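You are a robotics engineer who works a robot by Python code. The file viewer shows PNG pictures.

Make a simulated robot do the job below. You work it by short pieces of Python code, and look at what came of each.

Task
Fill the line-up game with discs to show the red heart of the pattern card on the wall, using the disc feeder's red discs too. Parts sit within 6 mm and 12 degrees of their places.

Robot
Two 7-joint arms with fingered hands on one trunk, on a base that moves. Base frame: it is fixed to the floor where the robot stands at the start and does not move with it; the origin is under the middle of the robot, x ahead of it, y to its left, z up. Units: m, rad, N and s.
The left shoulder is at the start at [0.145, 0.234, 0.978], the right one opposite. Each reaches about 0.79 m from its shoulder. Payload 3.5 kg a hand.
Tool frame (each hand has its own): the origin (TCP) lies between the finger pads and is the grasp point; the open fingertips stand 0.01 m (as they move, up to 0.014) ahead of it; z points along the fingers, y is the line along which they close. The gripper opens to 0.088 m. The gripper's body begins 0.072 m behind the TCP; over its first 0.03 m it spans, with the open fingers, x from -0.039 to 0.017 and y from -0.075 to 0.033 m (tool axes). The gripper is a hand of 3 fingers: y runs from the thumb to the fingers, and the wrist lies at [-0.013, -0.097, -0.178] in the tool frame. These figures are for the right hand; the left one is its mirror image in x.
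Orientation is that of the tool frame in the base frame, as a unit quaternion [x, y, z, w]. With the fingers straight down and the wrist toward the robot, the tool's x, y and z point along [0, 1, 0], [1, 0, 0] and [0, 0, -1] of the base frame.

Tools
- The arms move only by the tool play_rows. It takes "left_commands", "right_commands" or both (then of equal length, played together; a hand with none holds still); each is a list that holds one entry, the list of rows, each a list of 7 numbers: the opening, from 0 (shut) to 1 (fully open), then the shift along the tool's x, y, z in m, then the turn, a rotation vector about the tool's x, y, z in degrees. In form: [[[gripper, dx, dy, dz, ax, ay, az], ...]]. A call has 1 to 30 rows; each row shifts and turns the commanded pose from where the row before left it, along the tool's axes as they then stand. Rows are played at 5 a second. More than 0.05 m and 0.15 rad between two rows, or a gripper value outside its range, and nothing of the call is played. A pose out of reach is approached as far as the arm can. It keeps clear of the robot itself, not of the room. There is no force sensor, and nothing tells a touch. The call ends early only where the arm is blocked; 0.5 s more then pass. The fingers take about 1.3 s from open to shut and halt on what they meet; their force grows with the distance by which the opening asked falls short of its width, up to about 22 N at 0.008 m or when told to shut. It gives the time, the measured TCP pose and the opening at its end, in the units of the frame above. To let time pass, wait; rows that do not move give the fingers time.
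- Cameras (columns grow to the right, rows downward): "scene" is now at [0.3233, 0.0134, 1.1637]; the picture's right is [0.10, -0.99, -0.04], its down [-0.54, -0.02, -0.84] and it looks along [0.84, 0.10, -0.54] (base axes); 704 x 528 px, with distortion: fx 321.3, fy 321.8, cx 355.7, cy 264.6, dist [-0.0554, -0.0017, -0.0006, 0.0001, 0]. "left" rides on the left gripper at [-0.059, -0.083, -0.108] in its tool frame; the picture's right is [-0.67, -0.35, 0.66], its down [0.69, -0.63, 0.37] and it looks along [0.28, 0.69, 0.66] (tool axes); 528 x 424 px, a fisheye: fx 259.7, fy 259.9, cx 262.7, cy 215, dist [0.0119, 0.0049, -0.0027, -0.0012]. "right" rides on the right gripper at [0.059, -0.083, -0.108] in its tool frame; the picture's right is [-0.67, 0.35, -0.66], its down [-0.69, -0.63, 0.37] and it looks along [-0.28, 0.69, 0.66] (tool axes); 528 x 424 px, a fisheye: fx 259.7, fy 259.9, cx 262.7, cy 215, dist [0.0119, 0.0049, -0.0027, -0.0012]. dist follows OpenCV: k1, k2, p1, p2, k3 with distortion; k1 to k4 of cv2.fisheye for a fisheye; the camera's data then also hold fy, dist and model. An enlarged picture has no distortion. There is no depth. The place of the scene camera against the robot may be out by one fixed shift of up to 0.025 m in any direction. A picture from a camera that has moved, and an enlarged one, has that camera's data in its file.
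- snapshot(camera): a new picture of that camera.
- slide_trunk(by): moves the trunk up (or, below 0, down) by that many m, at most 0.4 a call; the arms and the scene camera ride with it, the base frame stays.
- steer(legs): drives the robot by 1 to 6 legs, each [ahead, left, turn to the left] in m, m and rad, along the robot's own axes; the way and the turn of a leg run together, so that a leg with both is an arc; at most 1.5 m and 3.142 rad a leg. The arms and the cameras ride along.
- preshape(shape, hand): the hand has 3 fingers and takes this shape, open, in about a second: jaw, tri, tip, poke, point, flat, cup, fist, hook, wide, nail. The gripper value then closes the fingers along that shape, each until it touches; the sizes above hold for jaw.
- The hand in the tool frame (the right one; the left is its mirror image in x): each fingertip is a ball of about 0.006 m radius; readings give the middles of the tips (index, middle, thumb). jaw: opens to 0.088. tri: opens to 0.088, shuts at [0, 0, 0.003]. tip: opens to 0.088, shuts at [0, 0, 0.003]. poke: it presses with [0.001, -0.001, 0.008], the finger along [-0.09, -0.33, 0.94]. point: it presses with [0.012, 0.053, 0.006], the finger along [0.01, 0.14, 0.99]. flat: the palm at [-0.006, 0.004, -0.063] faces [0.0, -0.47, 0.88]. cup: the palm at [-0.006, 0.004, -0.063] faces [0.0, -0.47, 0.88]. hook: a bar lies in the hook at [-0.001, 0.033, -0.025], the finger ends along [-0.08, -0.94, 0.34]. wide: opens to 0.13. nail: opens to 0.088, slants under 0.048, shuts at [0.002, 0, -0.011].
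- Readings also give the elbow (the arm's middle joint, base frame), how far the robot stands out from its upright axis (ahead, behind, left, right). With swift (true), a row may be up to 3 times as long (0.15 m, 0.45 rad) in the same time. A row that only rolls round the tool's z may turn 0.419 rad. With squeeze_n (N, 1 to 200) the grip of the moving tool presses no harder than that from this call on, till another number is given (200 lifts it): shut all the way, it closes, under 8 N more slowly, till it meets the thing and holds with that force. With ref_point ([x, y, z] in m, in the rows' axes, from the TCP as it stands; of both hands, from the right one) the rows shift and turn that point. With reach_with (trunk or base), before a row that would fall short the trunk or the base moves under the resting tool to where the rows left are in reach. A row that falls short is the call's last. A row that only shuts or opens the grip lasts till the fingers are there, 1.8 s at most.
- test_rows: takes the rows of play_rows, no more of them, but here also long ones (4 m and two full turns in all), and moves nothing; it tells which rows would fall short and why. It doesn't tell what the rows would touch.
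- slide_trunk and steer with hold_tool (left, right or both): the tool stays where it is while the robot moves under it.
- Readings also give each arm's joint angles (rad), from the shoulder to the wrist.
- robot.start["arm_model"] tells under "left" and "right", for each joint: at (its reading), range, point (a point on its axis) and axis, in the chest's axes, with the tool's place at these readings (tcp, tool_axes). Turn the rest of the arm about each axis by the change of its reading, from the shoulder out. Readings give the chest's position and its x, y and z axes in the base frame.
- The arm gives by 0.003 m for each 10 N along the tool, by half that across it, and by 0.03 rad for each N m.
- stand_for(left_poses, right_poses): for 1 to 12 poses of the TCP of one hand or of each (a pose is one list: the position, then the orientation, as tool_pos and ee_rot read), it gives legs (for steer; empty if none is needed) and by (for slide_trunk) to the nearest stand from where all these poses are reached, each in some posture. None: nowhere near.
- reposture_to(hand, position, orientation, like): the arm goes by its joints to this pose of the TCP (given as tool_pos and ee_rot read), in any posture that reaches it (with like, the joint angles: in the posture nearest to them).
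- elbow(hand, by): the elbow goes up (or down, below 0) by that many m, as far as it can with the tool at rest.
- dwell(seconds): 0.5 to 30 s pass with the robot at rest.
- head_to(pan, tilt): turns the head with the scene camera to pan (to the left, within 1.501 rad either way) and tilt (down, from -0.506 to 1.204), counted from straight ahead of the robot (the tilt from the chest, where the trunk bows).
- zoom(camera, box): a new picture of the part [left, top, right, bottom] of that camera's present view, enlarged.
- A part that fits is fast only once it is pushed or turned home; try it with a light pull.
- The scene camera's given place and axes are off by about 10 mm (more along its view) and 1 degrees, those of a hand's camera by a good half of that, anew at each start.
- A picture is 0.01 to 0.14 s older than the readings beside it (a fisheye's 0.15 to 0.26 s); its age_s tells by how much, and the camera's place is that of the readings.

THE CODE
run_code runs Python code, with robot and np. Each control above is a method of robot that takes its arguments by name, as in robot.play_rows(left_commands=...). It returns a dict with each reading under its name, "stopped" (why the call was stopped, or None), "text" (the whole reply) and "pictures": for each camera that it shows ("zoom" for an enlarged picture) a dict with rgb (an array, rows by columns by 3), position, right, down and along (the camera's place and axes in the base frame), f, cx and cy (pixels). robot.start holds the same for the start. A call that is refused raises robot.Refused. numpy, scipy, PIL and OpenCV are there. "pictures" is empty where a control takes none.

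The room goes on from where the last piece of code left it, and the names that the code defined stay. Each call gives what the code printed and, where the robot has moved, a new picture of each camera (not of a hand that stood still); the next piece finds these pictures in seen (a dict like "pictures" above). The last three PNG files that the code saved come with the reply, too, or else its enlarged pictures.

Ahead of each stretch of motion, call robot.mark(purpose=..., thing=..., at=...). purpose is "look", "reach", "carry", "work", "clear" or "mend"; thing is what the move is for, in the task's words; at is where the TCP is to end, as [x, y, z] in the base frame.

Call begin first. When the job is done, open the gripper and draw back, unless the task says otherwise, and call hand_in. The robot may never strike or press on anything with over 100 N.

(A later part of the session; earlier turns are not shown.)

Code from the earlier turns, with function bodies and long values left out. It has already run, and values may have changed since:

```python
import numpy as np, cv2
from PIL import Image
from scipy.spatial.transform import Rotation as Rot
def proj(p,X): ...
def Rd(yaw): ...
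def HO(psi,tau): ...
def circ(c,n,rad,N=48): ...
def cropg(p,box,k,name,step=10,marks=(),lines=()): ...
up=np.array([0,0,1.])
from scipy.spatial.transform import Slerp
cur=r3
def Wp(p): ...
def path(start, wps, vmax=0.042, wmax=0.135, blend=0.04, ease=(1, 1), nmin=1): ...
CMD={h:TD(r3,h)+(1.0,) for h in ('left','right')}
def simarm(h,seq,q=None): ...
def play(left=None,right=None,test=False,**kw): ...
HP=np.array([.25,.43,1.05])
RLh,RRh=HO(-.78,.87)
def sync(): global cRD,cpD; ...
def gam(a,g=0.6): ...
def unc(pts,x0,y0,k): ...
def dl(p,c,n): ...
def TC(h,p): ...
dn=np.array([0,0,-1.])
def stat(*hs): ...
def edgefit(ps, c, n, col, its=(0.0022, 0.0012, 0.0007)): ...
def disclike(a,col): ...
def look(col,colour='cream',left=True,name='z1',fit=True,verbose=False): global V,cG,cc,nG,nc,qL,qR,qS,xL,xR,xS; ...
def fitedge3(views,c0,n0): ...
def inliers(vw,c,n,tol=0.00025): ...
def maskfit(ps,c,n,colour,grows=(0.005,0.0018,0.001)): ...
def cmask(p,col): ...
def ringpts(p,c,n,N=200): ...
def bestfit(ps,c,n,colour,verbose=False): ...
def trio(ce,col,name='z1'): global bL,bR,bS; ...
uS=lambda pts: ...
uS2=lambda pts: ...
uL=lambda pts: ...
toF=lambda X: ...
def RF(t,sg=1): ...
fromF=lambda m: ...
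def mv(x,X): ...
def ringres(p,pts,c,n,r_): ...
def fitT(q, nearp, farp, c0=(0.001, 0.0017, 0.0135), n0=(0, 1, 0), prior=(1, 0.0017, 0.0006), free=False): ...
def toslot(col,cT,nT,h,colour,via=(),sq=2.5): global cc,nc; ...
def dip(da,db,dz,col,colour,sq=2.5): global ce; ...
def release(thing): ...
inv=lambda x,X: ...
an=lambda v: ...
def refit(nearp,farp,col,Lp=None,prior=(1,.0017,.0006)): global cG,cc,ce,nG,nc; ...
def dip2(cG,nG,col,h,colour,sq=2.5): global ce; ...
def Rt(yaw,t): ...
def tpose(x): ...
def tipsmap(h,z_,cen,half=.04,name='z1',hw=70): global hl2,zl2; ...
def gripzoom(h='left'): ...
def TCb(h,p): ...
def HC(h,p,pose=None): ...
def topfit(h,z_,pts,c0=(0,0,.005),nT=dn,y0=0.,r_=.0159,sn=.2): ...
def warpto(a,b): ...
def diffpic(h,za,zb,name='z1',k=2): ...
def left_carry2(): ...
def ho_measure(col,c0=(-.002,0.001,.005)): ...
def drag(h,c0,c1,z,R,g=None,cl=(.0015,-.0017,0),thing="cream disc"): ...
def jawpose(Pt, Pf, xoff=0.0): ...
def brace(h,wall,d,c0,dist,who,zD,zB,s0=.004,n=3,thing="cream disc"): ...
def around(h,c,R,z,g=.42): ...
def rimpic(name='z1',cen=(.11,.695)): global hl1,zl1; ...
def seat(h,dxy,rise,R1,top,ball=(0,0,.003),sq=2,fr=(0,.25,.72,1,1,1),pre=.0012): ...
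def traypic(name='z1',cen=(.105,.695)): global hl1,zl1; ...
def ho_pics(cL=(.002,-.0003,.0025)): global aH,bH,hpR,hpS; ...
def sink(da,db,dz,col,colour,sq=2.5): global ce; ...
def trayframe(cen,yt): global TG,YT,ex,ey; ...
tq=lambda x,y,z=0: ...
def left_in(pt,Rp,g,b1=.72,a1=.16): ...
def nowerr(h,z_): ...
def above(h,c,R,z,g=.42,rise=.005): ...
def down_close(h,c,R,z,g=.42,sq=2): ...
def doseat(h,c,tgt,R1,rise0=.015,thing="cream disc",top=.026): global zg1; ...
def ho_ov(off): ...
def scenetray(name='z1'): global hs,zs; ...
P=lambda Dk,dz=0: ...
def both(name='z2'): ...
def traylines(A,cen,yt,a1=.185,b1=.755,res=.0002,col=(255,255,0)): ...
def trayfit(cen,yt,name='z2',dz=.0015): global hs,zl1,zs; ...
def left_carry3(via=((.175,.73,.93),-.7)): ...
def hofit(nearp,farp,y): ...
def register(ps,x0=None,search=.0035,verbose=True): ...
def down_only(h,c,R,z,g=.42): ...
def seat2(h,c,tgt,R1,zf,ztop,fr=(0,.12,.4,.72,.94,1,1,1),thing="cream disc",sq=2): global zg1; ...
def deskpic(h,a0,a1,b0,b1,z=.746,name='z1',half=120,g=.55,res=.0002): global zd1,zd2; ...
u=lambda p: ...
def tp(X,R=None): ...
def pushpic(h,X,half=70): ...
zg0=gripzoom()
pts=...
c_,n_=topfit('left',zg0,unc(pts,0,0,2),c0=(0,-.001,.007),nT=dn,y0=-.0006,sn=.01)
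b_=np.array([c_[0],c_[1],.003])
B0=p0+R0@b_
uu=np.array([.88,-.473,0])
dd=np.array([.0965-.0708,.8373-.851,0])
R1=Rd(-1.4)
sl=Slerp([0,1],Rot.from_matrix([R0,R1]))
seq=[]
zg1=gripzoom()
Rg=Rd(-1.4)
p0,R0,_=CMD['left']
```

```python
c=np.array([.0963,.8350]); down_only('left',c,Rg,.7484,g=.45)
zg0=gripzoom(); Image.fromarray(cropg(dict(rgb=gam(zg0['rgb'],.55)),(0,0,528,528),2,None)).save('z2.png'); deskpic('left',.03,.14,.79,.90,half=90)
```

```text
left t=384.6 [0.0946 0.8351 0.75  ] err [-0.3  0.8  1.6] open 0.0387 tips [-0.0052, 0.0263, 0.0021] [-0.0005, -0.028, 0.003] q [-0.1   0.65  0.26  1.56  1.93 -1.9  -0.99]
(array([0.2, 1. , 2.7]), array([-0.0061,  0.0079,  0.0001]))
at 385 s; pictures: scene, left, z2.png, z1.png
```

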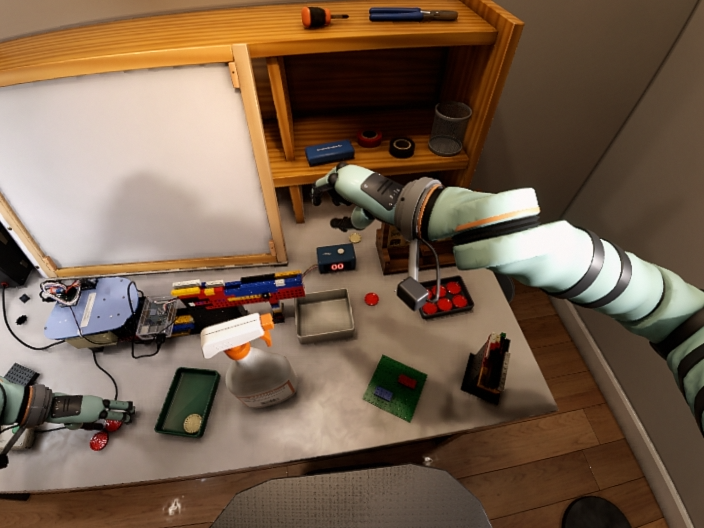

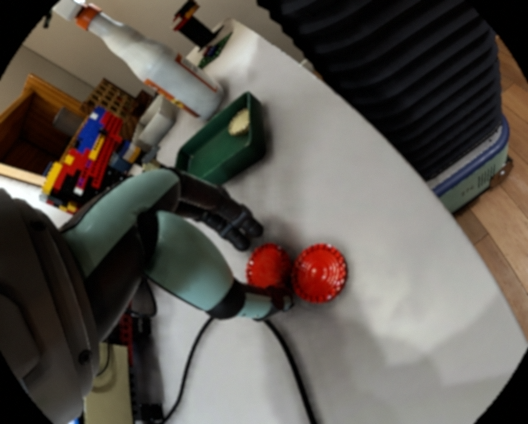

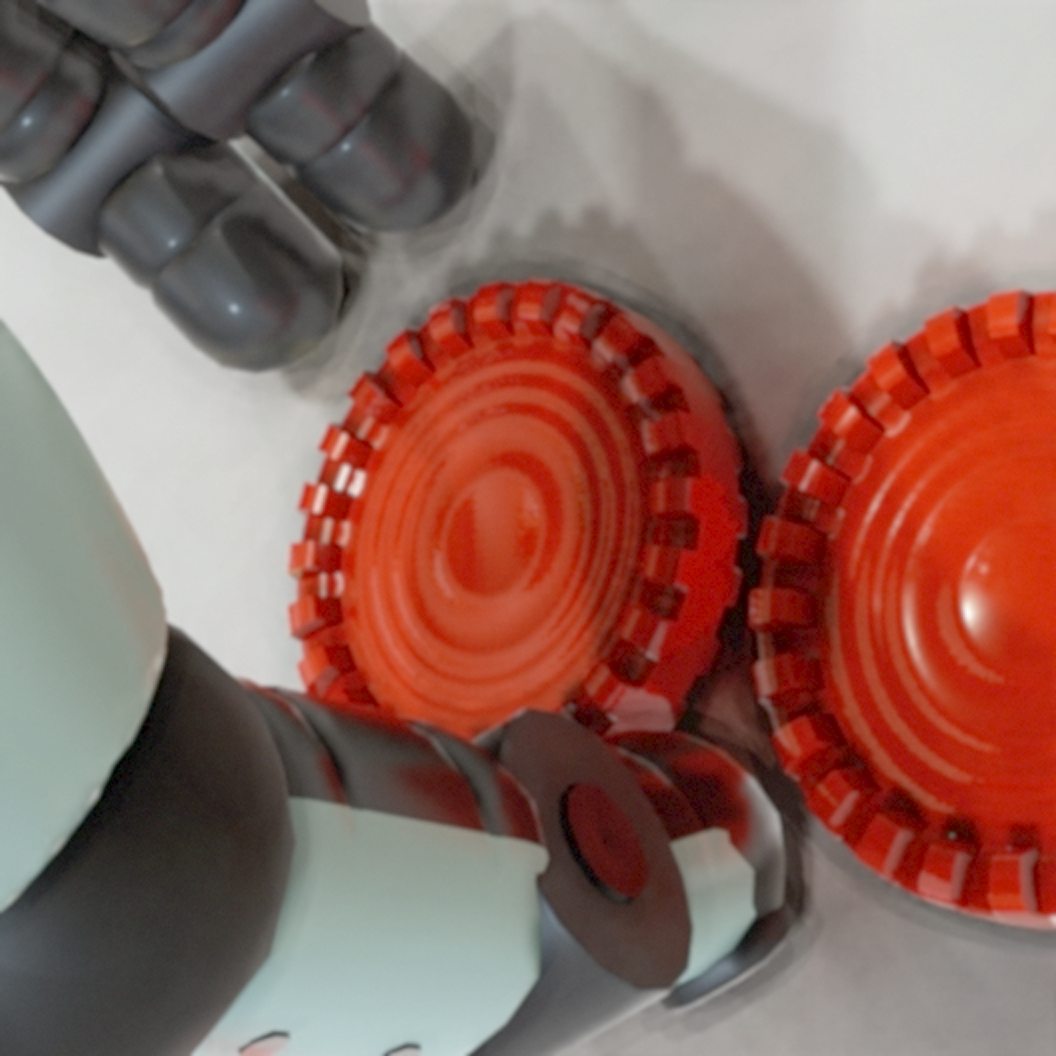

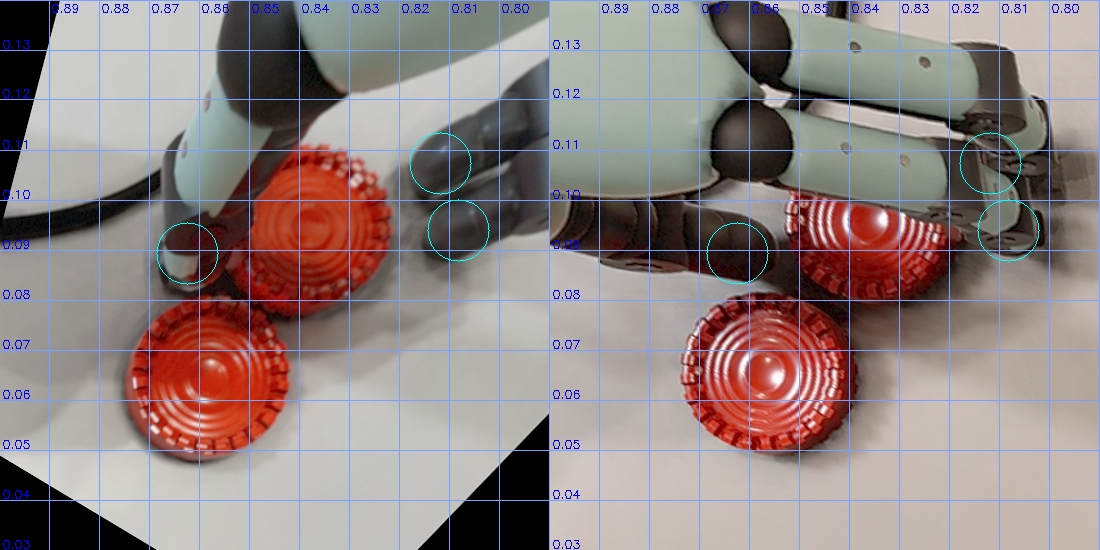

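```python
p0,R0,_=CMD['left']; p0=p0+np.array([-.0004,.0008,0])
play(left=[(p0,R0,0)]*2+[(p0+up*.0004,R0,0)],squeeze_n=2); print(cur['left_fingertips']); zg0=gripzoom(); print(nowerr('left',zg0))
Image.fromarray(cropg(dict(rgb=gam(zg0['rgb'],.55)),(0,0,528,528),2,None)).save('z1.png')
```

```text
left t=385.7 [0.0947 0.8349 0.7507] err [ 0.2 -0.2  1.9] open 0.0261 tips [-0.0049, 0.0168, 0.0045] [-0.0004, -0.0225, 0.003] q [-0.1   0.65  0.26  1.56  1.94 -1.9  -0.99]
[[-0.0049, 0.0168, 0.0045], [0.0093, 0.0185, 0.0029], [-0.0004, -0.0225, 0.003]]
(array([0.6, 0.2, 2.4]), array([-0.0057,  0.0104,  0.0022]))
at 386 s; pictures: scene, left, z1.png
```

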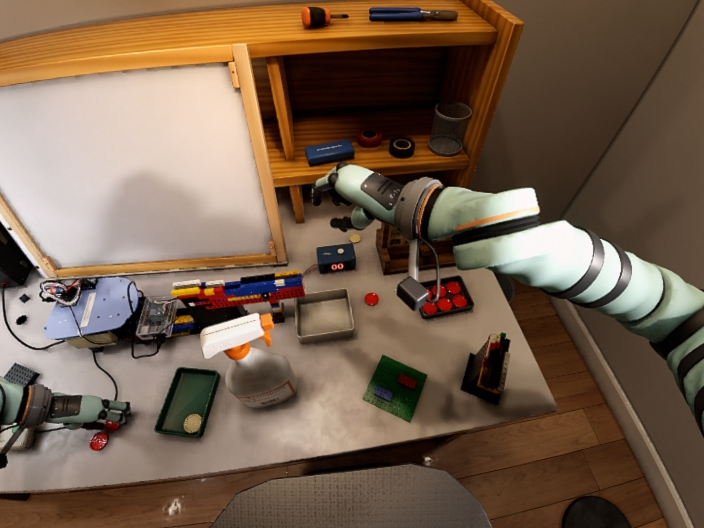

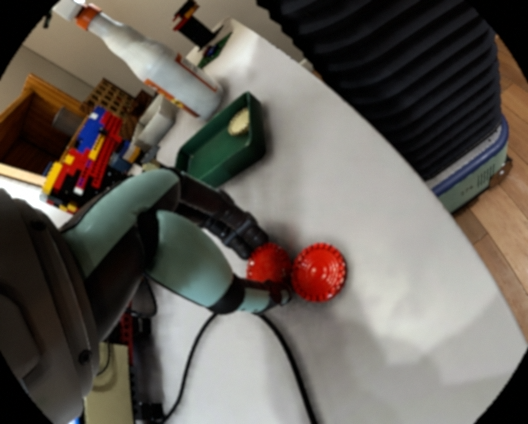

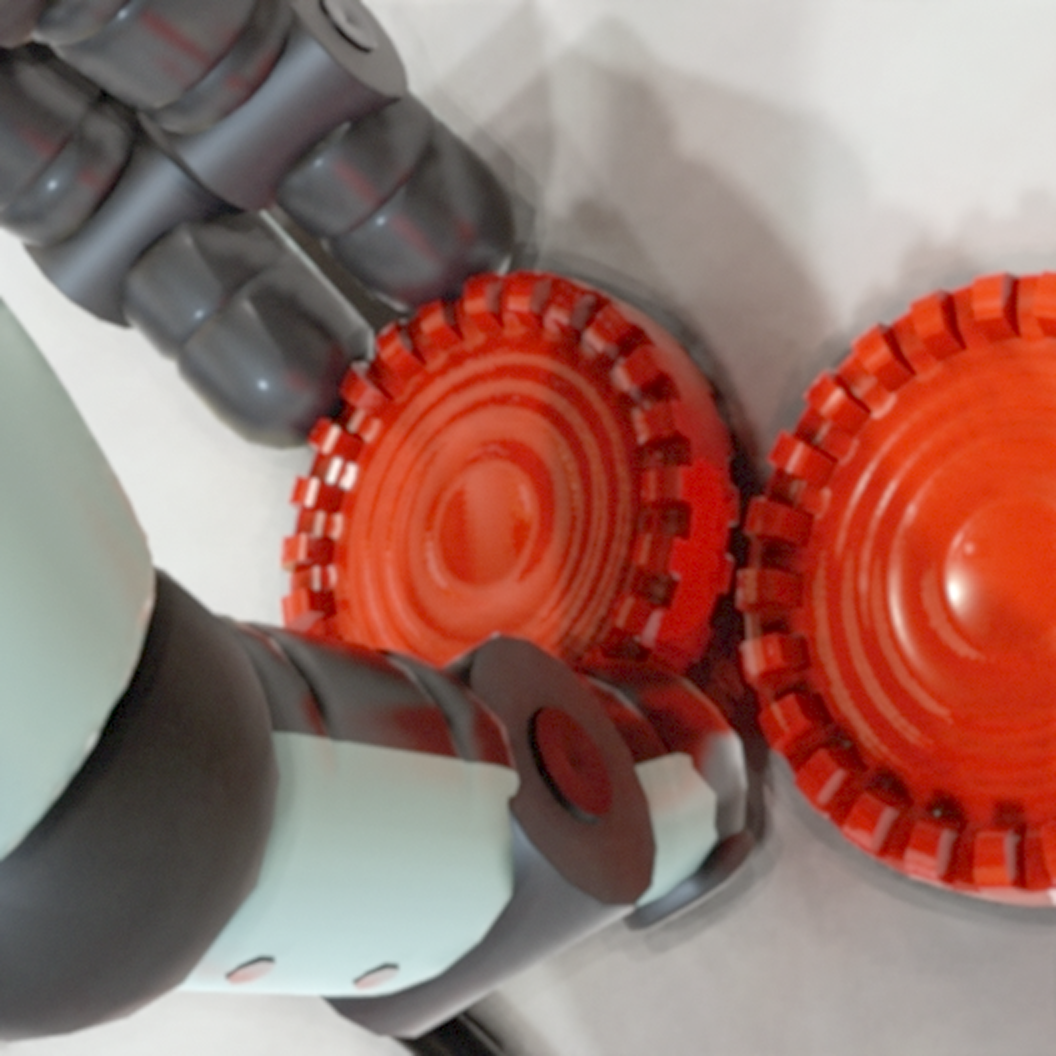

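```python
pts=[(283,550),(283,610),(294,490),(315,432),(347,377),(382,337),(423,307),(470,281),(513,273),(556,278),(594,296),(641,355),(660,415),(668,480)]
c_,n_=topfit('left',zg0,unc(pts,0,0,2),c0=(0,-.001,.007),nT=dn,y0=-.0016,sn=.01)
assert c_[2]<.0078
p0,R0,_=CMD['left']; dd=np.array([-.0302,.0198,0]); pz=lambda f_,z_:(np.r_[(p0+dd*f_)[:2],z_],R0,0)
robot.mark(purpose="work", thing="red disc, seated in the fingers on the other disc", at=Wp(pz(1,.7514)[0]))
play(left=[pz(0,.753),pz(.03,.758),pz(.2,.7615),pz(.55,.762),pz(.88,.7615),pz(1,.759),pz(1,.755),pz(1,.7516)],squeeze_n=2)
zg1=gripzoom(); print(cur['left_fingertips'],nowerr('left',zg1)); diffpic('left',zg0,zg1,'z2',1.5)
Image.fromarray(cropg(dict(rgb=gam(zg1['rgb'],.55)),(0,0,528,528),2,None)).save('z1.png')
```

```text
disc in tool [ 1.93 -1.54  7.62] [ 0.003  0.026 -1.   ] r 15.66 rms 0.91
left t=387.8 [0.0654 0.8557 0.7543] err [1.1 0.7 2.7] open 0.0263 tips [-0.005, 0.0171, 0.0028] [0.0, -0.0219, 0.0029] q [-0.18  0.66  0.32  1.58  1.98 -1.93 -1.03]
[[-0.005, 0.0171, 0.0028], [0.0093, 0.0185, 0.0029], [0.0, -0.0219, 0.0029]] (array([1. , 0.5, 2.8]), array([-0.0058,  0.0101, -0.0002]))
at 388 s; pictures: scene, left, z2.png, z1.png
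```

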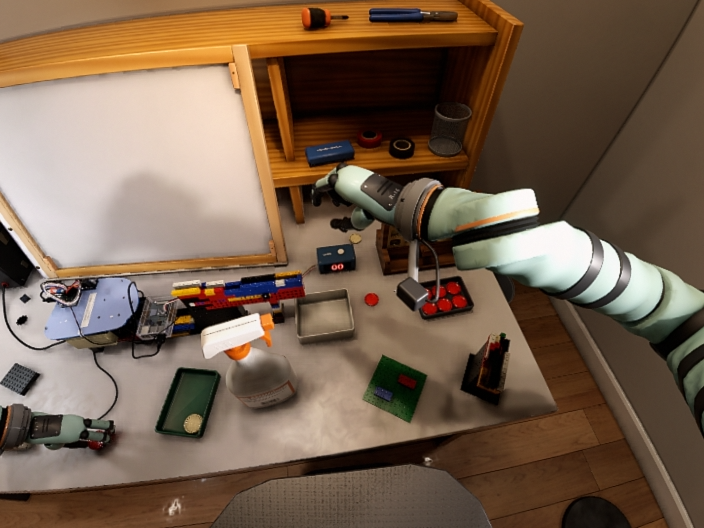

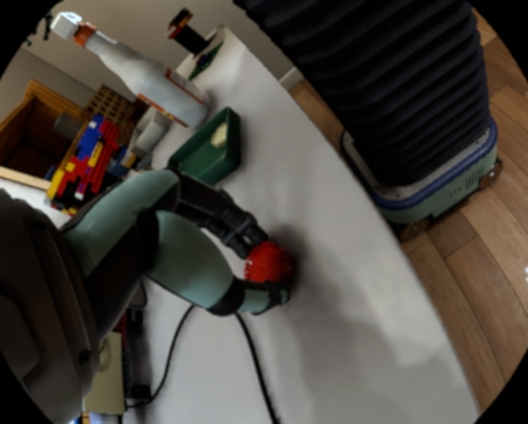

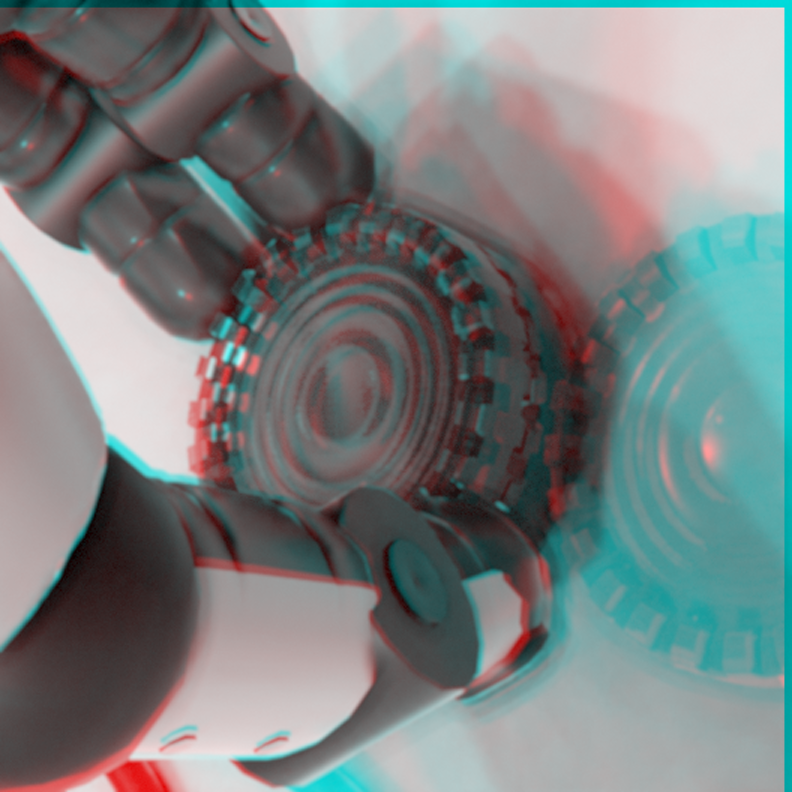

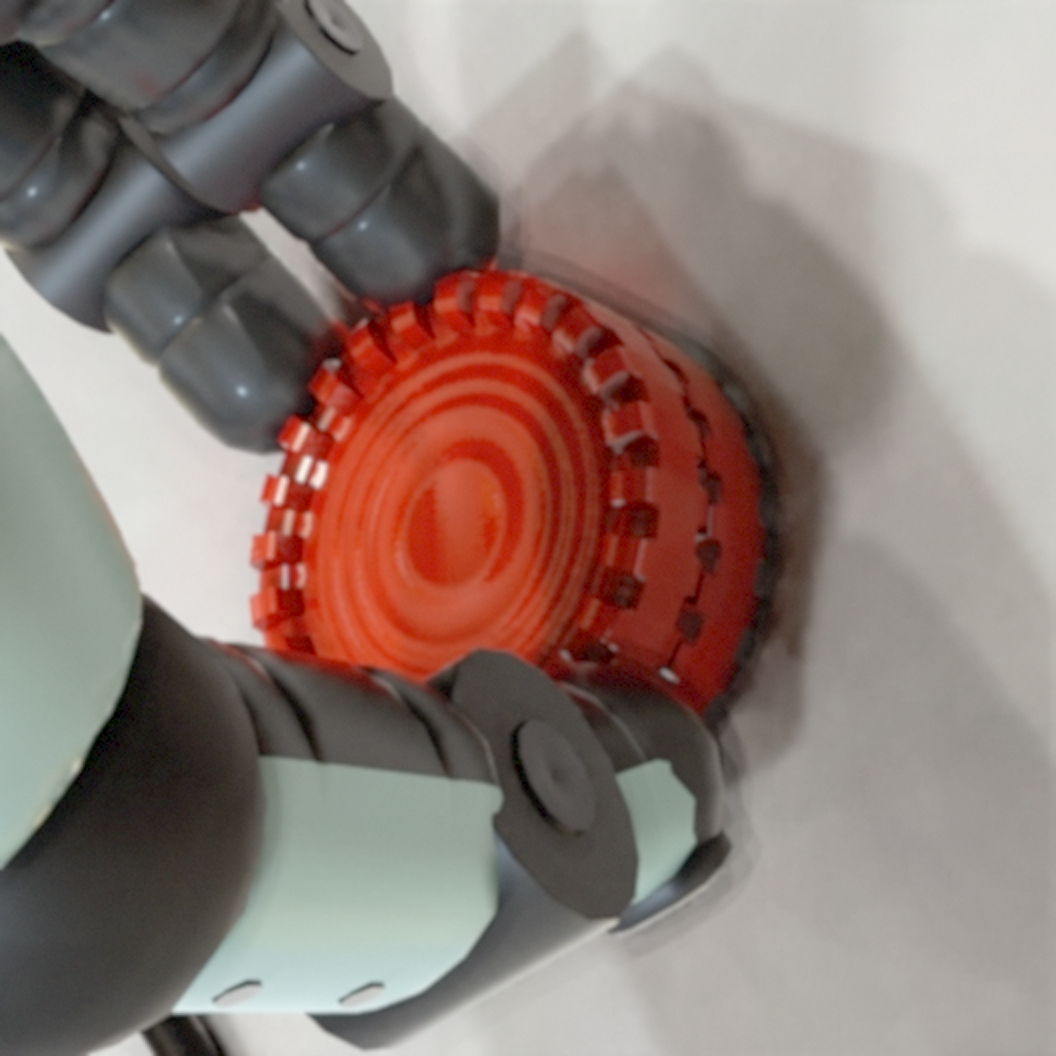

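```python
import inspect
zg1=gripzoom('left'); print(nowerr('left',zg1)); Image.fromarray(cropg(dict(rgb=gam(zg1['rgb'],.55)),(0,0,528,528),2,None)).save('z1.png')
stat()
```

```text
(array([1. , 0.5, 2.8]), array([-0.0058,  0.0101, -0.0002]))
left t=387.8 [0.0654 0.8557 0.7543] err [1.1 0.7 2.7] open 0.0263 tips [-0.005, 0.0171, 0.0028] [0.0, -0.0219, 0.0029] q [-0.18  0.66  0.32  1.58  1.98 -1.93 -1.03]
right t=387.8 [0.2233 0.404  1.0827] err [-0.6  0.3  1.2] open 0.0231 tips [0.0, 0.0167, 0.0019] [0.0001, -0.0181, 0.0037] q [ 0.8   0.8  -0.7   2.3   0.73 -0.96  0.95]
at 388 s; pictures: z1.png
```

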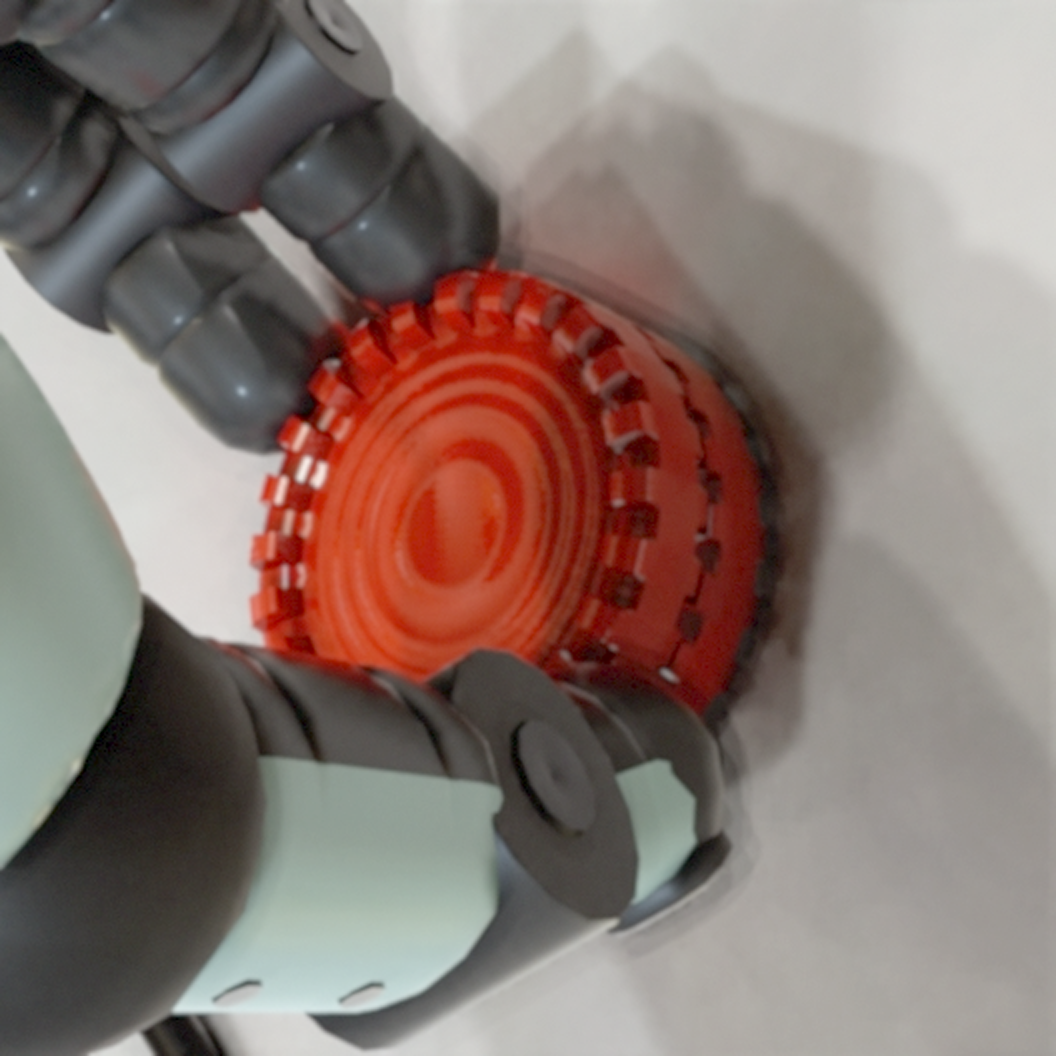

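```python
pts=[(251,550),(251,610),(263,490),(280,432),(312,380),(351,336),(392,306),(438,280),(484,272),(526,280),(565,297),(618,352),(637,415),(643,483)]
c,n=topfit('left',zg1,unc(pts,0,0,2),y0=-.0016)
q=TCb('left',zg1)
Image.fromarray(cropg(dict(rgb=gam(zg1['rgb'],.55)),(0,0,528,528),2,None,lines=[proj(q,circ(c+n*.0029,n,.0159,90))])).save('z1.png')
print(dn,up)
```

```text
disc in tool [ 1.82 -1.55  5.82] [-0.002  0.011 -1.   ] r 15.77 rms 0.79
[ 0.  0. -1.] [0. 0. 1.]
at 388 s; pictures: z1.png
```

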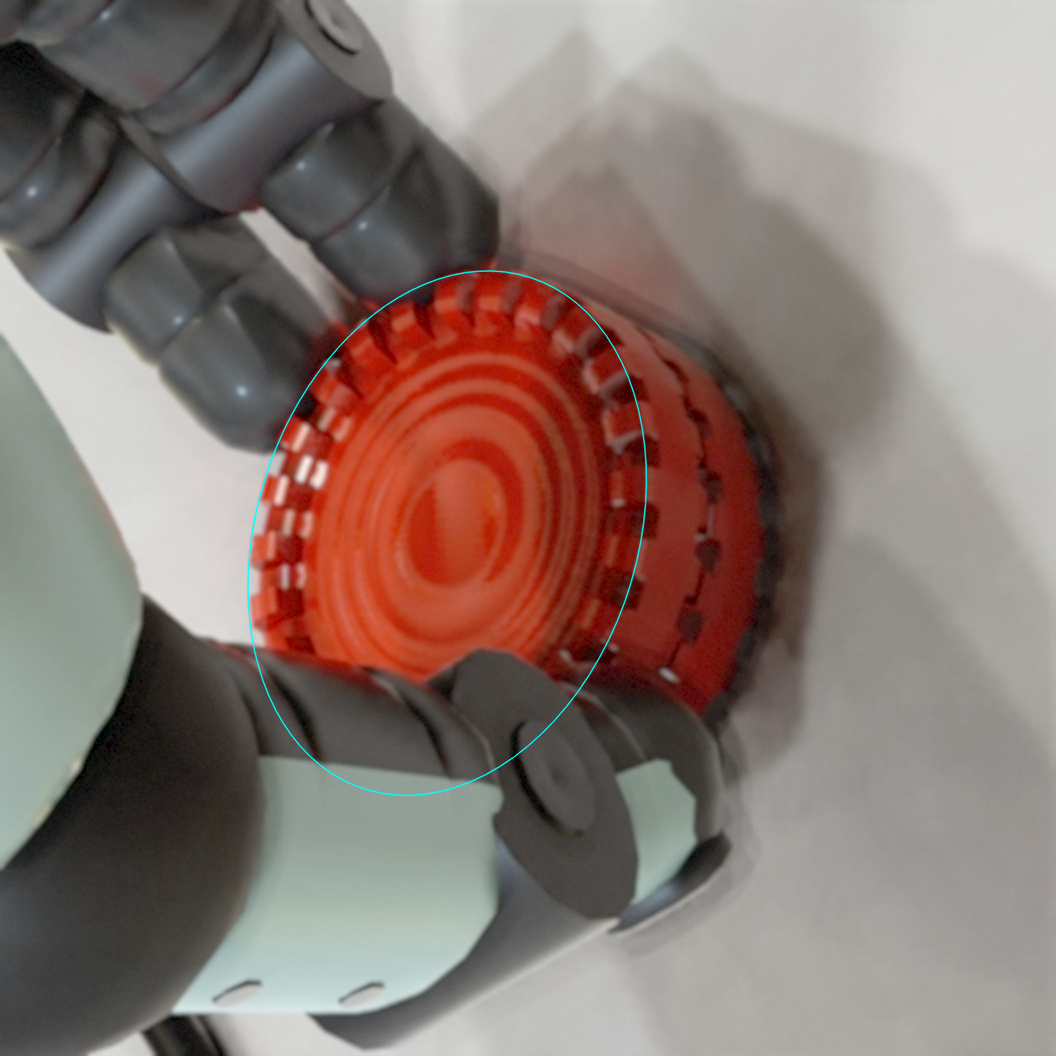

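```python
p,R,_=CMD['left']
robot.mark(purpose="work", thing="red disc, seated deeper in the fingers", at=Wp(p-up*.0006))
zprev=zg1
play(left=[(p-up*.0003,R,0),(p-up*.0006,R,0)],squeeze_n=2)
zg1=gripzoom('left'); print(nowerr('left',zg1)); diffpic('left',zprev,zg1,'z2')
Image.fromarray(cropg(dict(rgb=gam(zg1['rgb'],.55)),(0,0,528,528),2,None)).save('z1.png')
```

```text
left t=388.6 [0.0664 0.8562 0.7535] err [2.1 1.2 2.5] open 0.025 tips [-0.005, 0.0171, 0.0028] [-0.0007, -0.0222, 0.0026] q [-0.18  0.66  0.32  1.57  1.98 -1.93 -1.03]
(array([0.4, 1.6, 2. ]), array([-0.0046,  0.0095, -0.0016]))
at 389 s; pictures: scene, z2.png, z1.png
```

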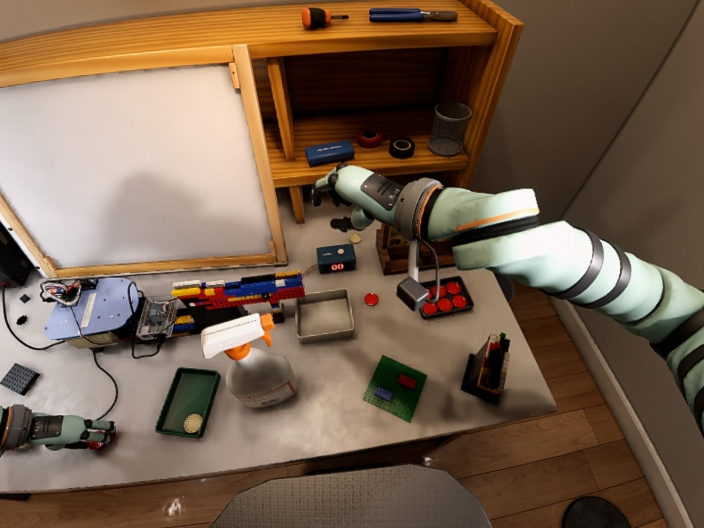

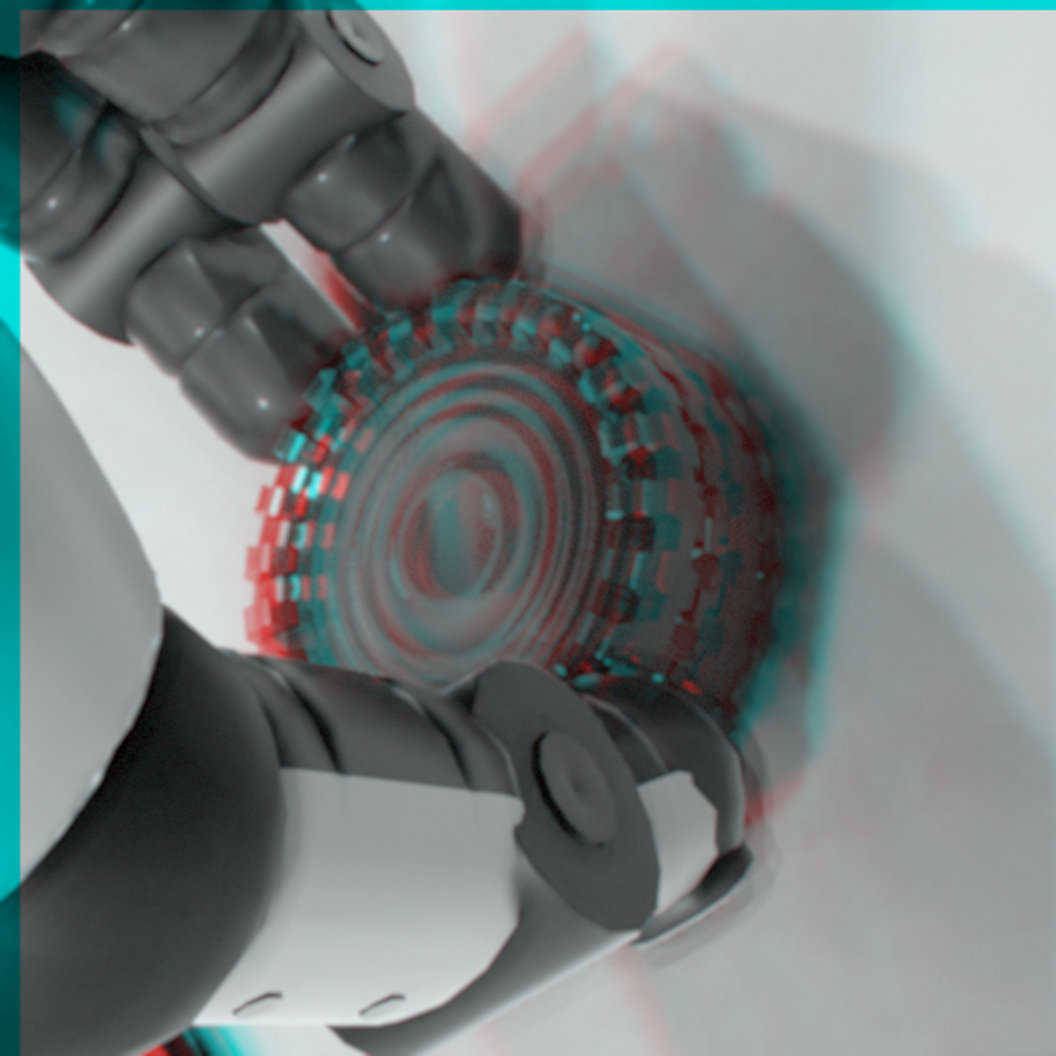

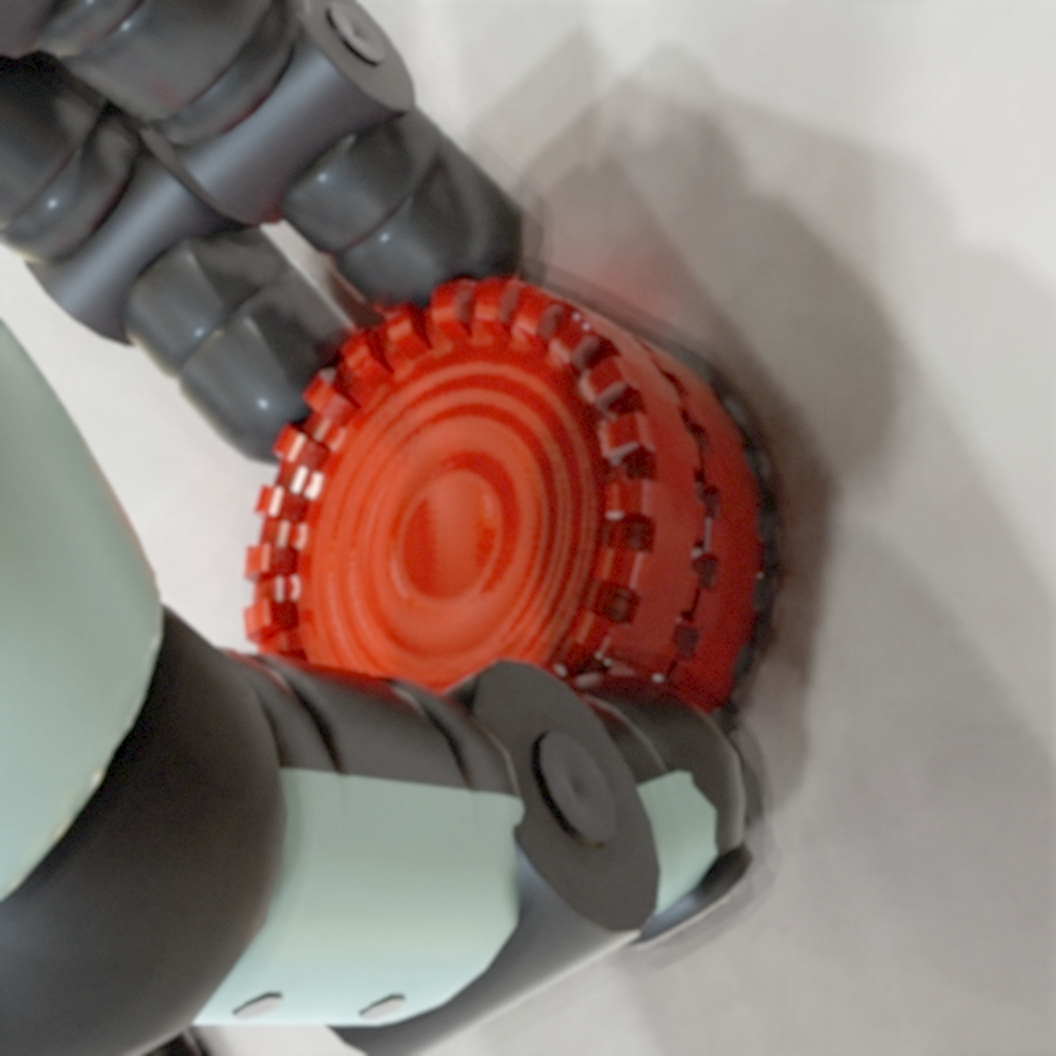

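```python
pts=[(245,560),(246,620),(258,500),(276,442),(305,388),(345,345),(388,315),(434,290),(480,280),(522,287),(560,305),(614,362),(633,425),(639,495)]
c,n=topfit('left',zg1,unc(pts,0,0,2),y0=-.0016)
p,R,_=CMD['left']; sync()
s0=[(p+up*.002,R,0),(p+up*.006,R,0)]
seq=s0+path(s0[-1],[(p+up*.035,R,0),((.14,.78,.93),Rd(-.85),0),((.25,.68,1.06),HO(-.5,.3)[0],0),(HP,RLh,0)],vmax=.014,wmax=.07,ease=(1,1)); simarm('left',seq)
print(HP, len(seq))
for s_ in seq[::4]: print(np.round(s_[0],3))
```

```text
disc in tool [ 2.36 -1.55  3.96] [-0.005  0.005 -1.   ] r 15.72 rms 0.84
left 51 rows; bottle 0.099 margin 0.38 err 0.0001 |q6| 1.54 dq 0.08 [ 0.86  0.54 -0.4   1.64  2.02 -1.54  0.83] elbow [0.08 0.77 1.03]
[0.25 0.43 1.05] 51
[0.064 0.855 0.753]
[0.068 0.851 0.786]
[0.088 0.831 0.832]
[0.112 0.808 0.876]
[0.136 0.784 0.92 ]
[0.164 0.758 0.959]
[0.195 0.73  0.995]
[0.226 0.702 1.032]
[0.247 0.665 1.055]
[0.25  0.613 1.057]
[0.25  0.558 1.055]
[0.25  0.502 1.053]
[0.25  0.447 1.051]
at 389 s; pictures: none, as the robot has not moved
```

```python
THING="red disc"
robot.mark(purpose="carry", thing="red disc to the right hand", at=Wp(HP))
p,R,_=CMD['left']
s0=[(p+up*.002,R,0),(p+up*.006,R,0)]
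seq=s0+path(s0[-1],[(p+up*.035,R,0),((.14,.78,.93),Rd(-.85),0)],vmax=.014,wmax=.07,ease=(.6,1))
zprev=zg1
play(left=seq,squeeze_n=4)
zg1=gripzoom('left'); diffpic('left',zprev,zg1,'z1')
```

```text
left t=392.8 [0.1411 0.7832 0.9304] err [1.1 3.2 0.4] open 0.0267 tips [-0.005, 0.0171, 0.0028] [0.0, -0.0219, 0.0029] q [-0.13  0.89  0.35  2.13  1.87 -1.69 -0.02]
at 393 s; pictures: scene, left, z1.png
```

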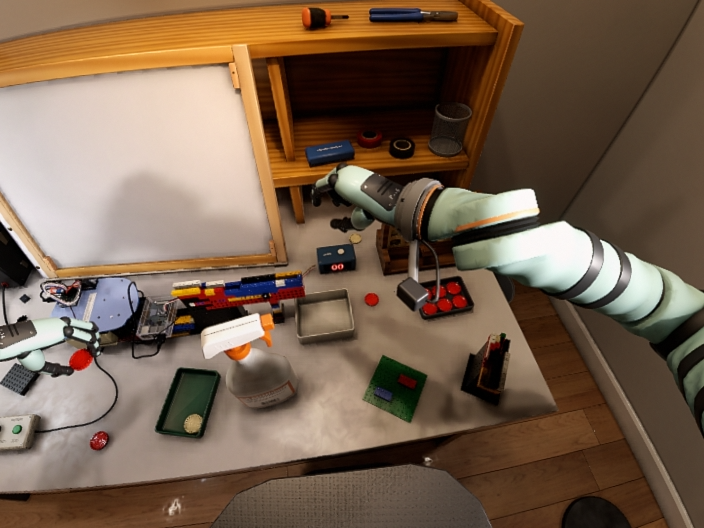

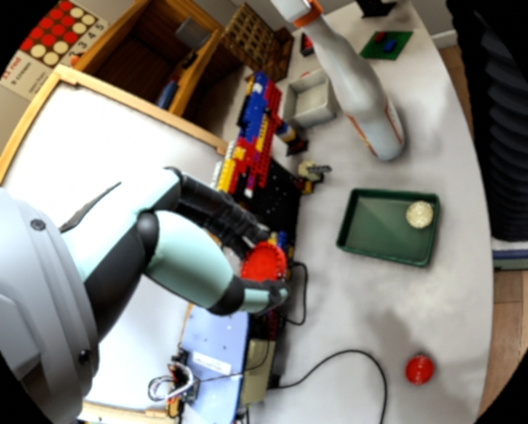

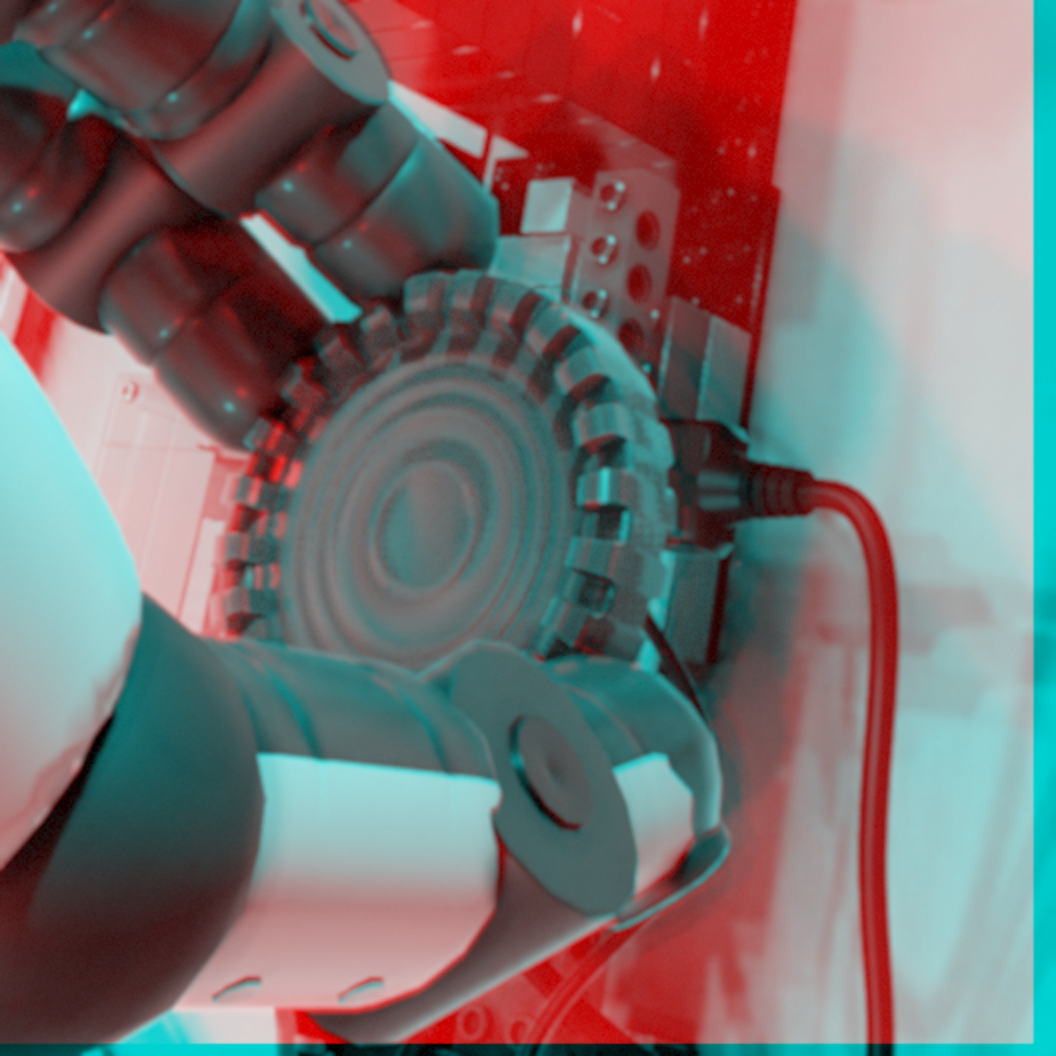

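```python
seq=path(CMD['left'],[((.25,.68,1.06),HO(-.5,.3)[0],0),(HP,RLh,0)],vmax=.0158,wmax=.07,ease=(1,1)); print(len(seq))
zprev=zg1
play(left=seq,squeeze_n=4)
zg1=gripzoom('left'); diffpic('left',zprev,zg1,'z2',k=1)
ho_pics((.0024,-.0015,.004))
```

```text
30
left t=399.9 [0.25   0.4326 1.0498] err [-0.   2.6 -0.2] open 0.0267 tips [-0.005, 0.0171, 0.0028] [0.0, -0.0219, 0.0029] q [ 0.86  0.54 -0.39  1.64  2.03 -1.54  0.83]
nominal in right frame [ 1.5  4.  50.4] [ 0.  1. -0.]
at 400 s; pictures: scene, left, z2.png, z1.png
```

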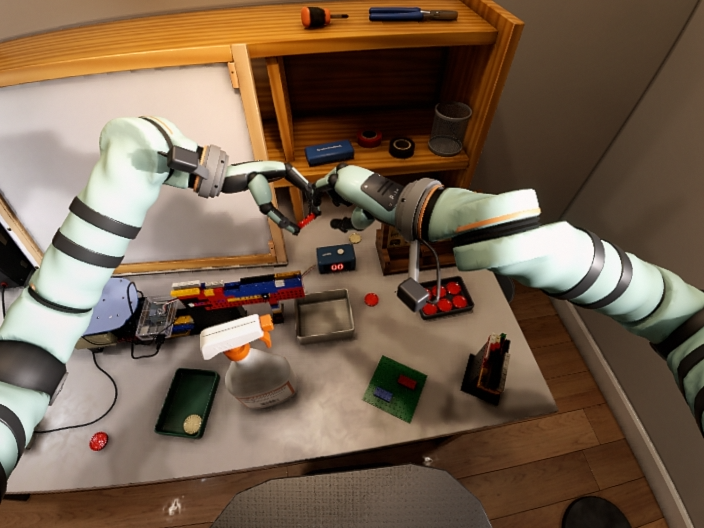

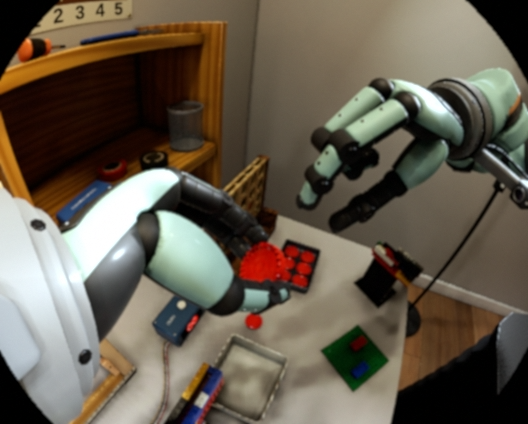

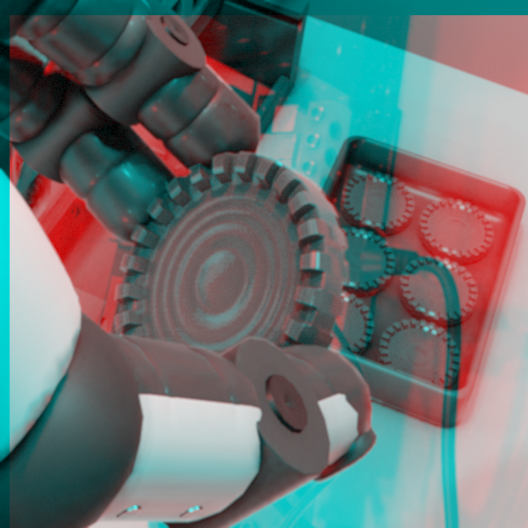

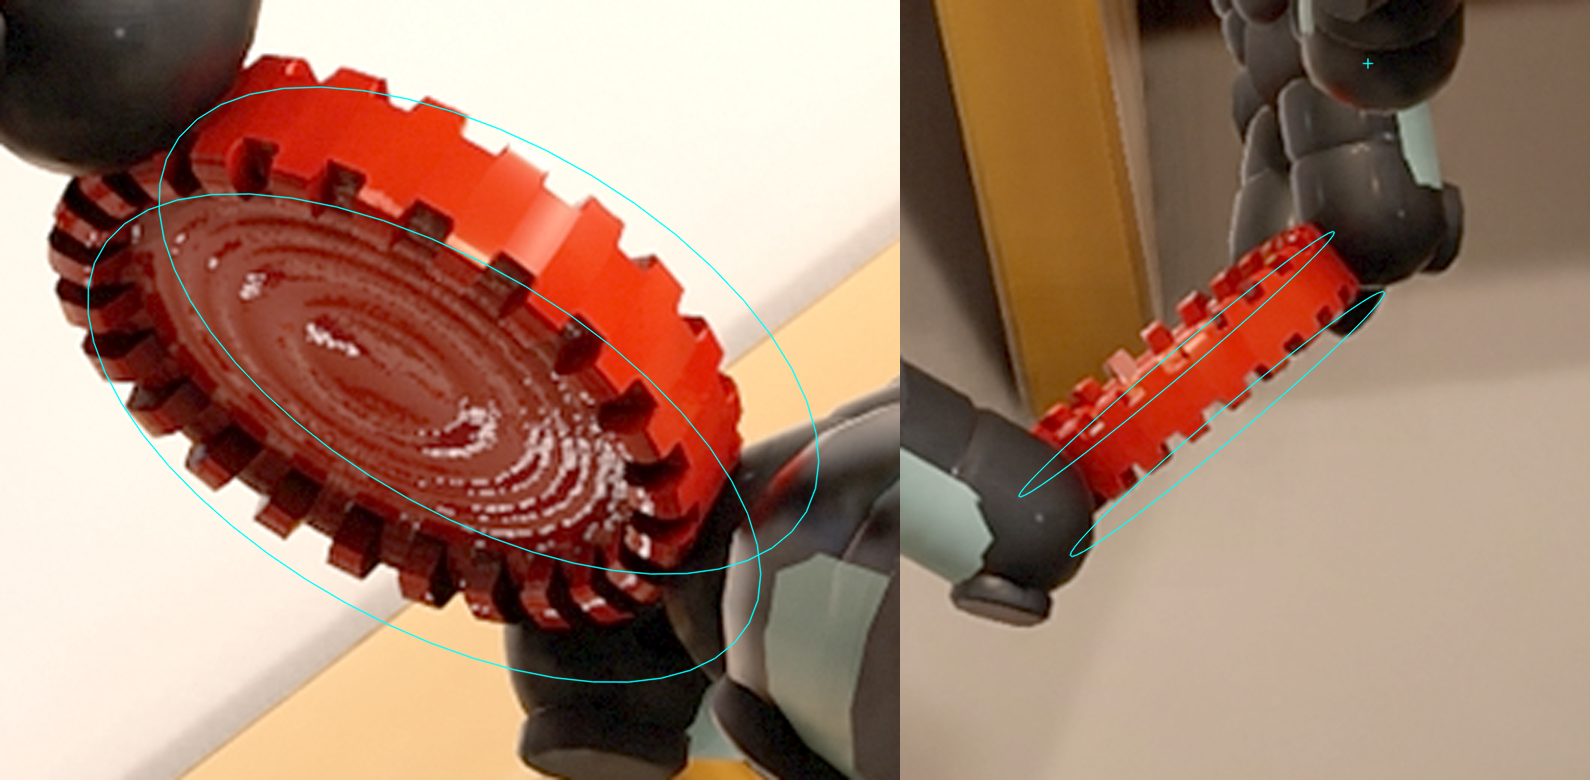

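```python
nearp=[(49,245),(57,298),(83,348),(127,412),(186,468),(256,520),(330,565),(402,595),(468,617),(530,626),(590,622),(640,607),(62,200),(290,190),(375,222),(460,265),(535,320),(590,380)]
farp=[(262,55),(300,60),(345,68),(385,78),(428,97),(465,117),(510,148),(545,175),(592,198),(622,222),(655,260),(685,298),(700,318),(722,350),(738,400)]
c,n=hofit(nearp,farp,.004)
q=TCb('right',hpR); x0,y0,_=bH
Image.fromarray(cropg(dict(rgb=gam(hpR['rgb'],.6)),(x0,y0,x0+300,y0+260),3,None,lines=dl(q,c,n))).save('z1.png')
```

```text
c [ 2.86  6.7  56.78] n [-0.009  0.999 -0.044] r 15.89 t 6.32 rms 0.91
c [ 4.16  4.49 52.99] n [-0.009  0.999 -0.045] r 15.58 t 6.15 rms 1.05
(array([ 0.3, -1.2,  0.4]), array([-0.0031,  0.0002, -0.0044]))
at 400 s; pictures: z1.png
```

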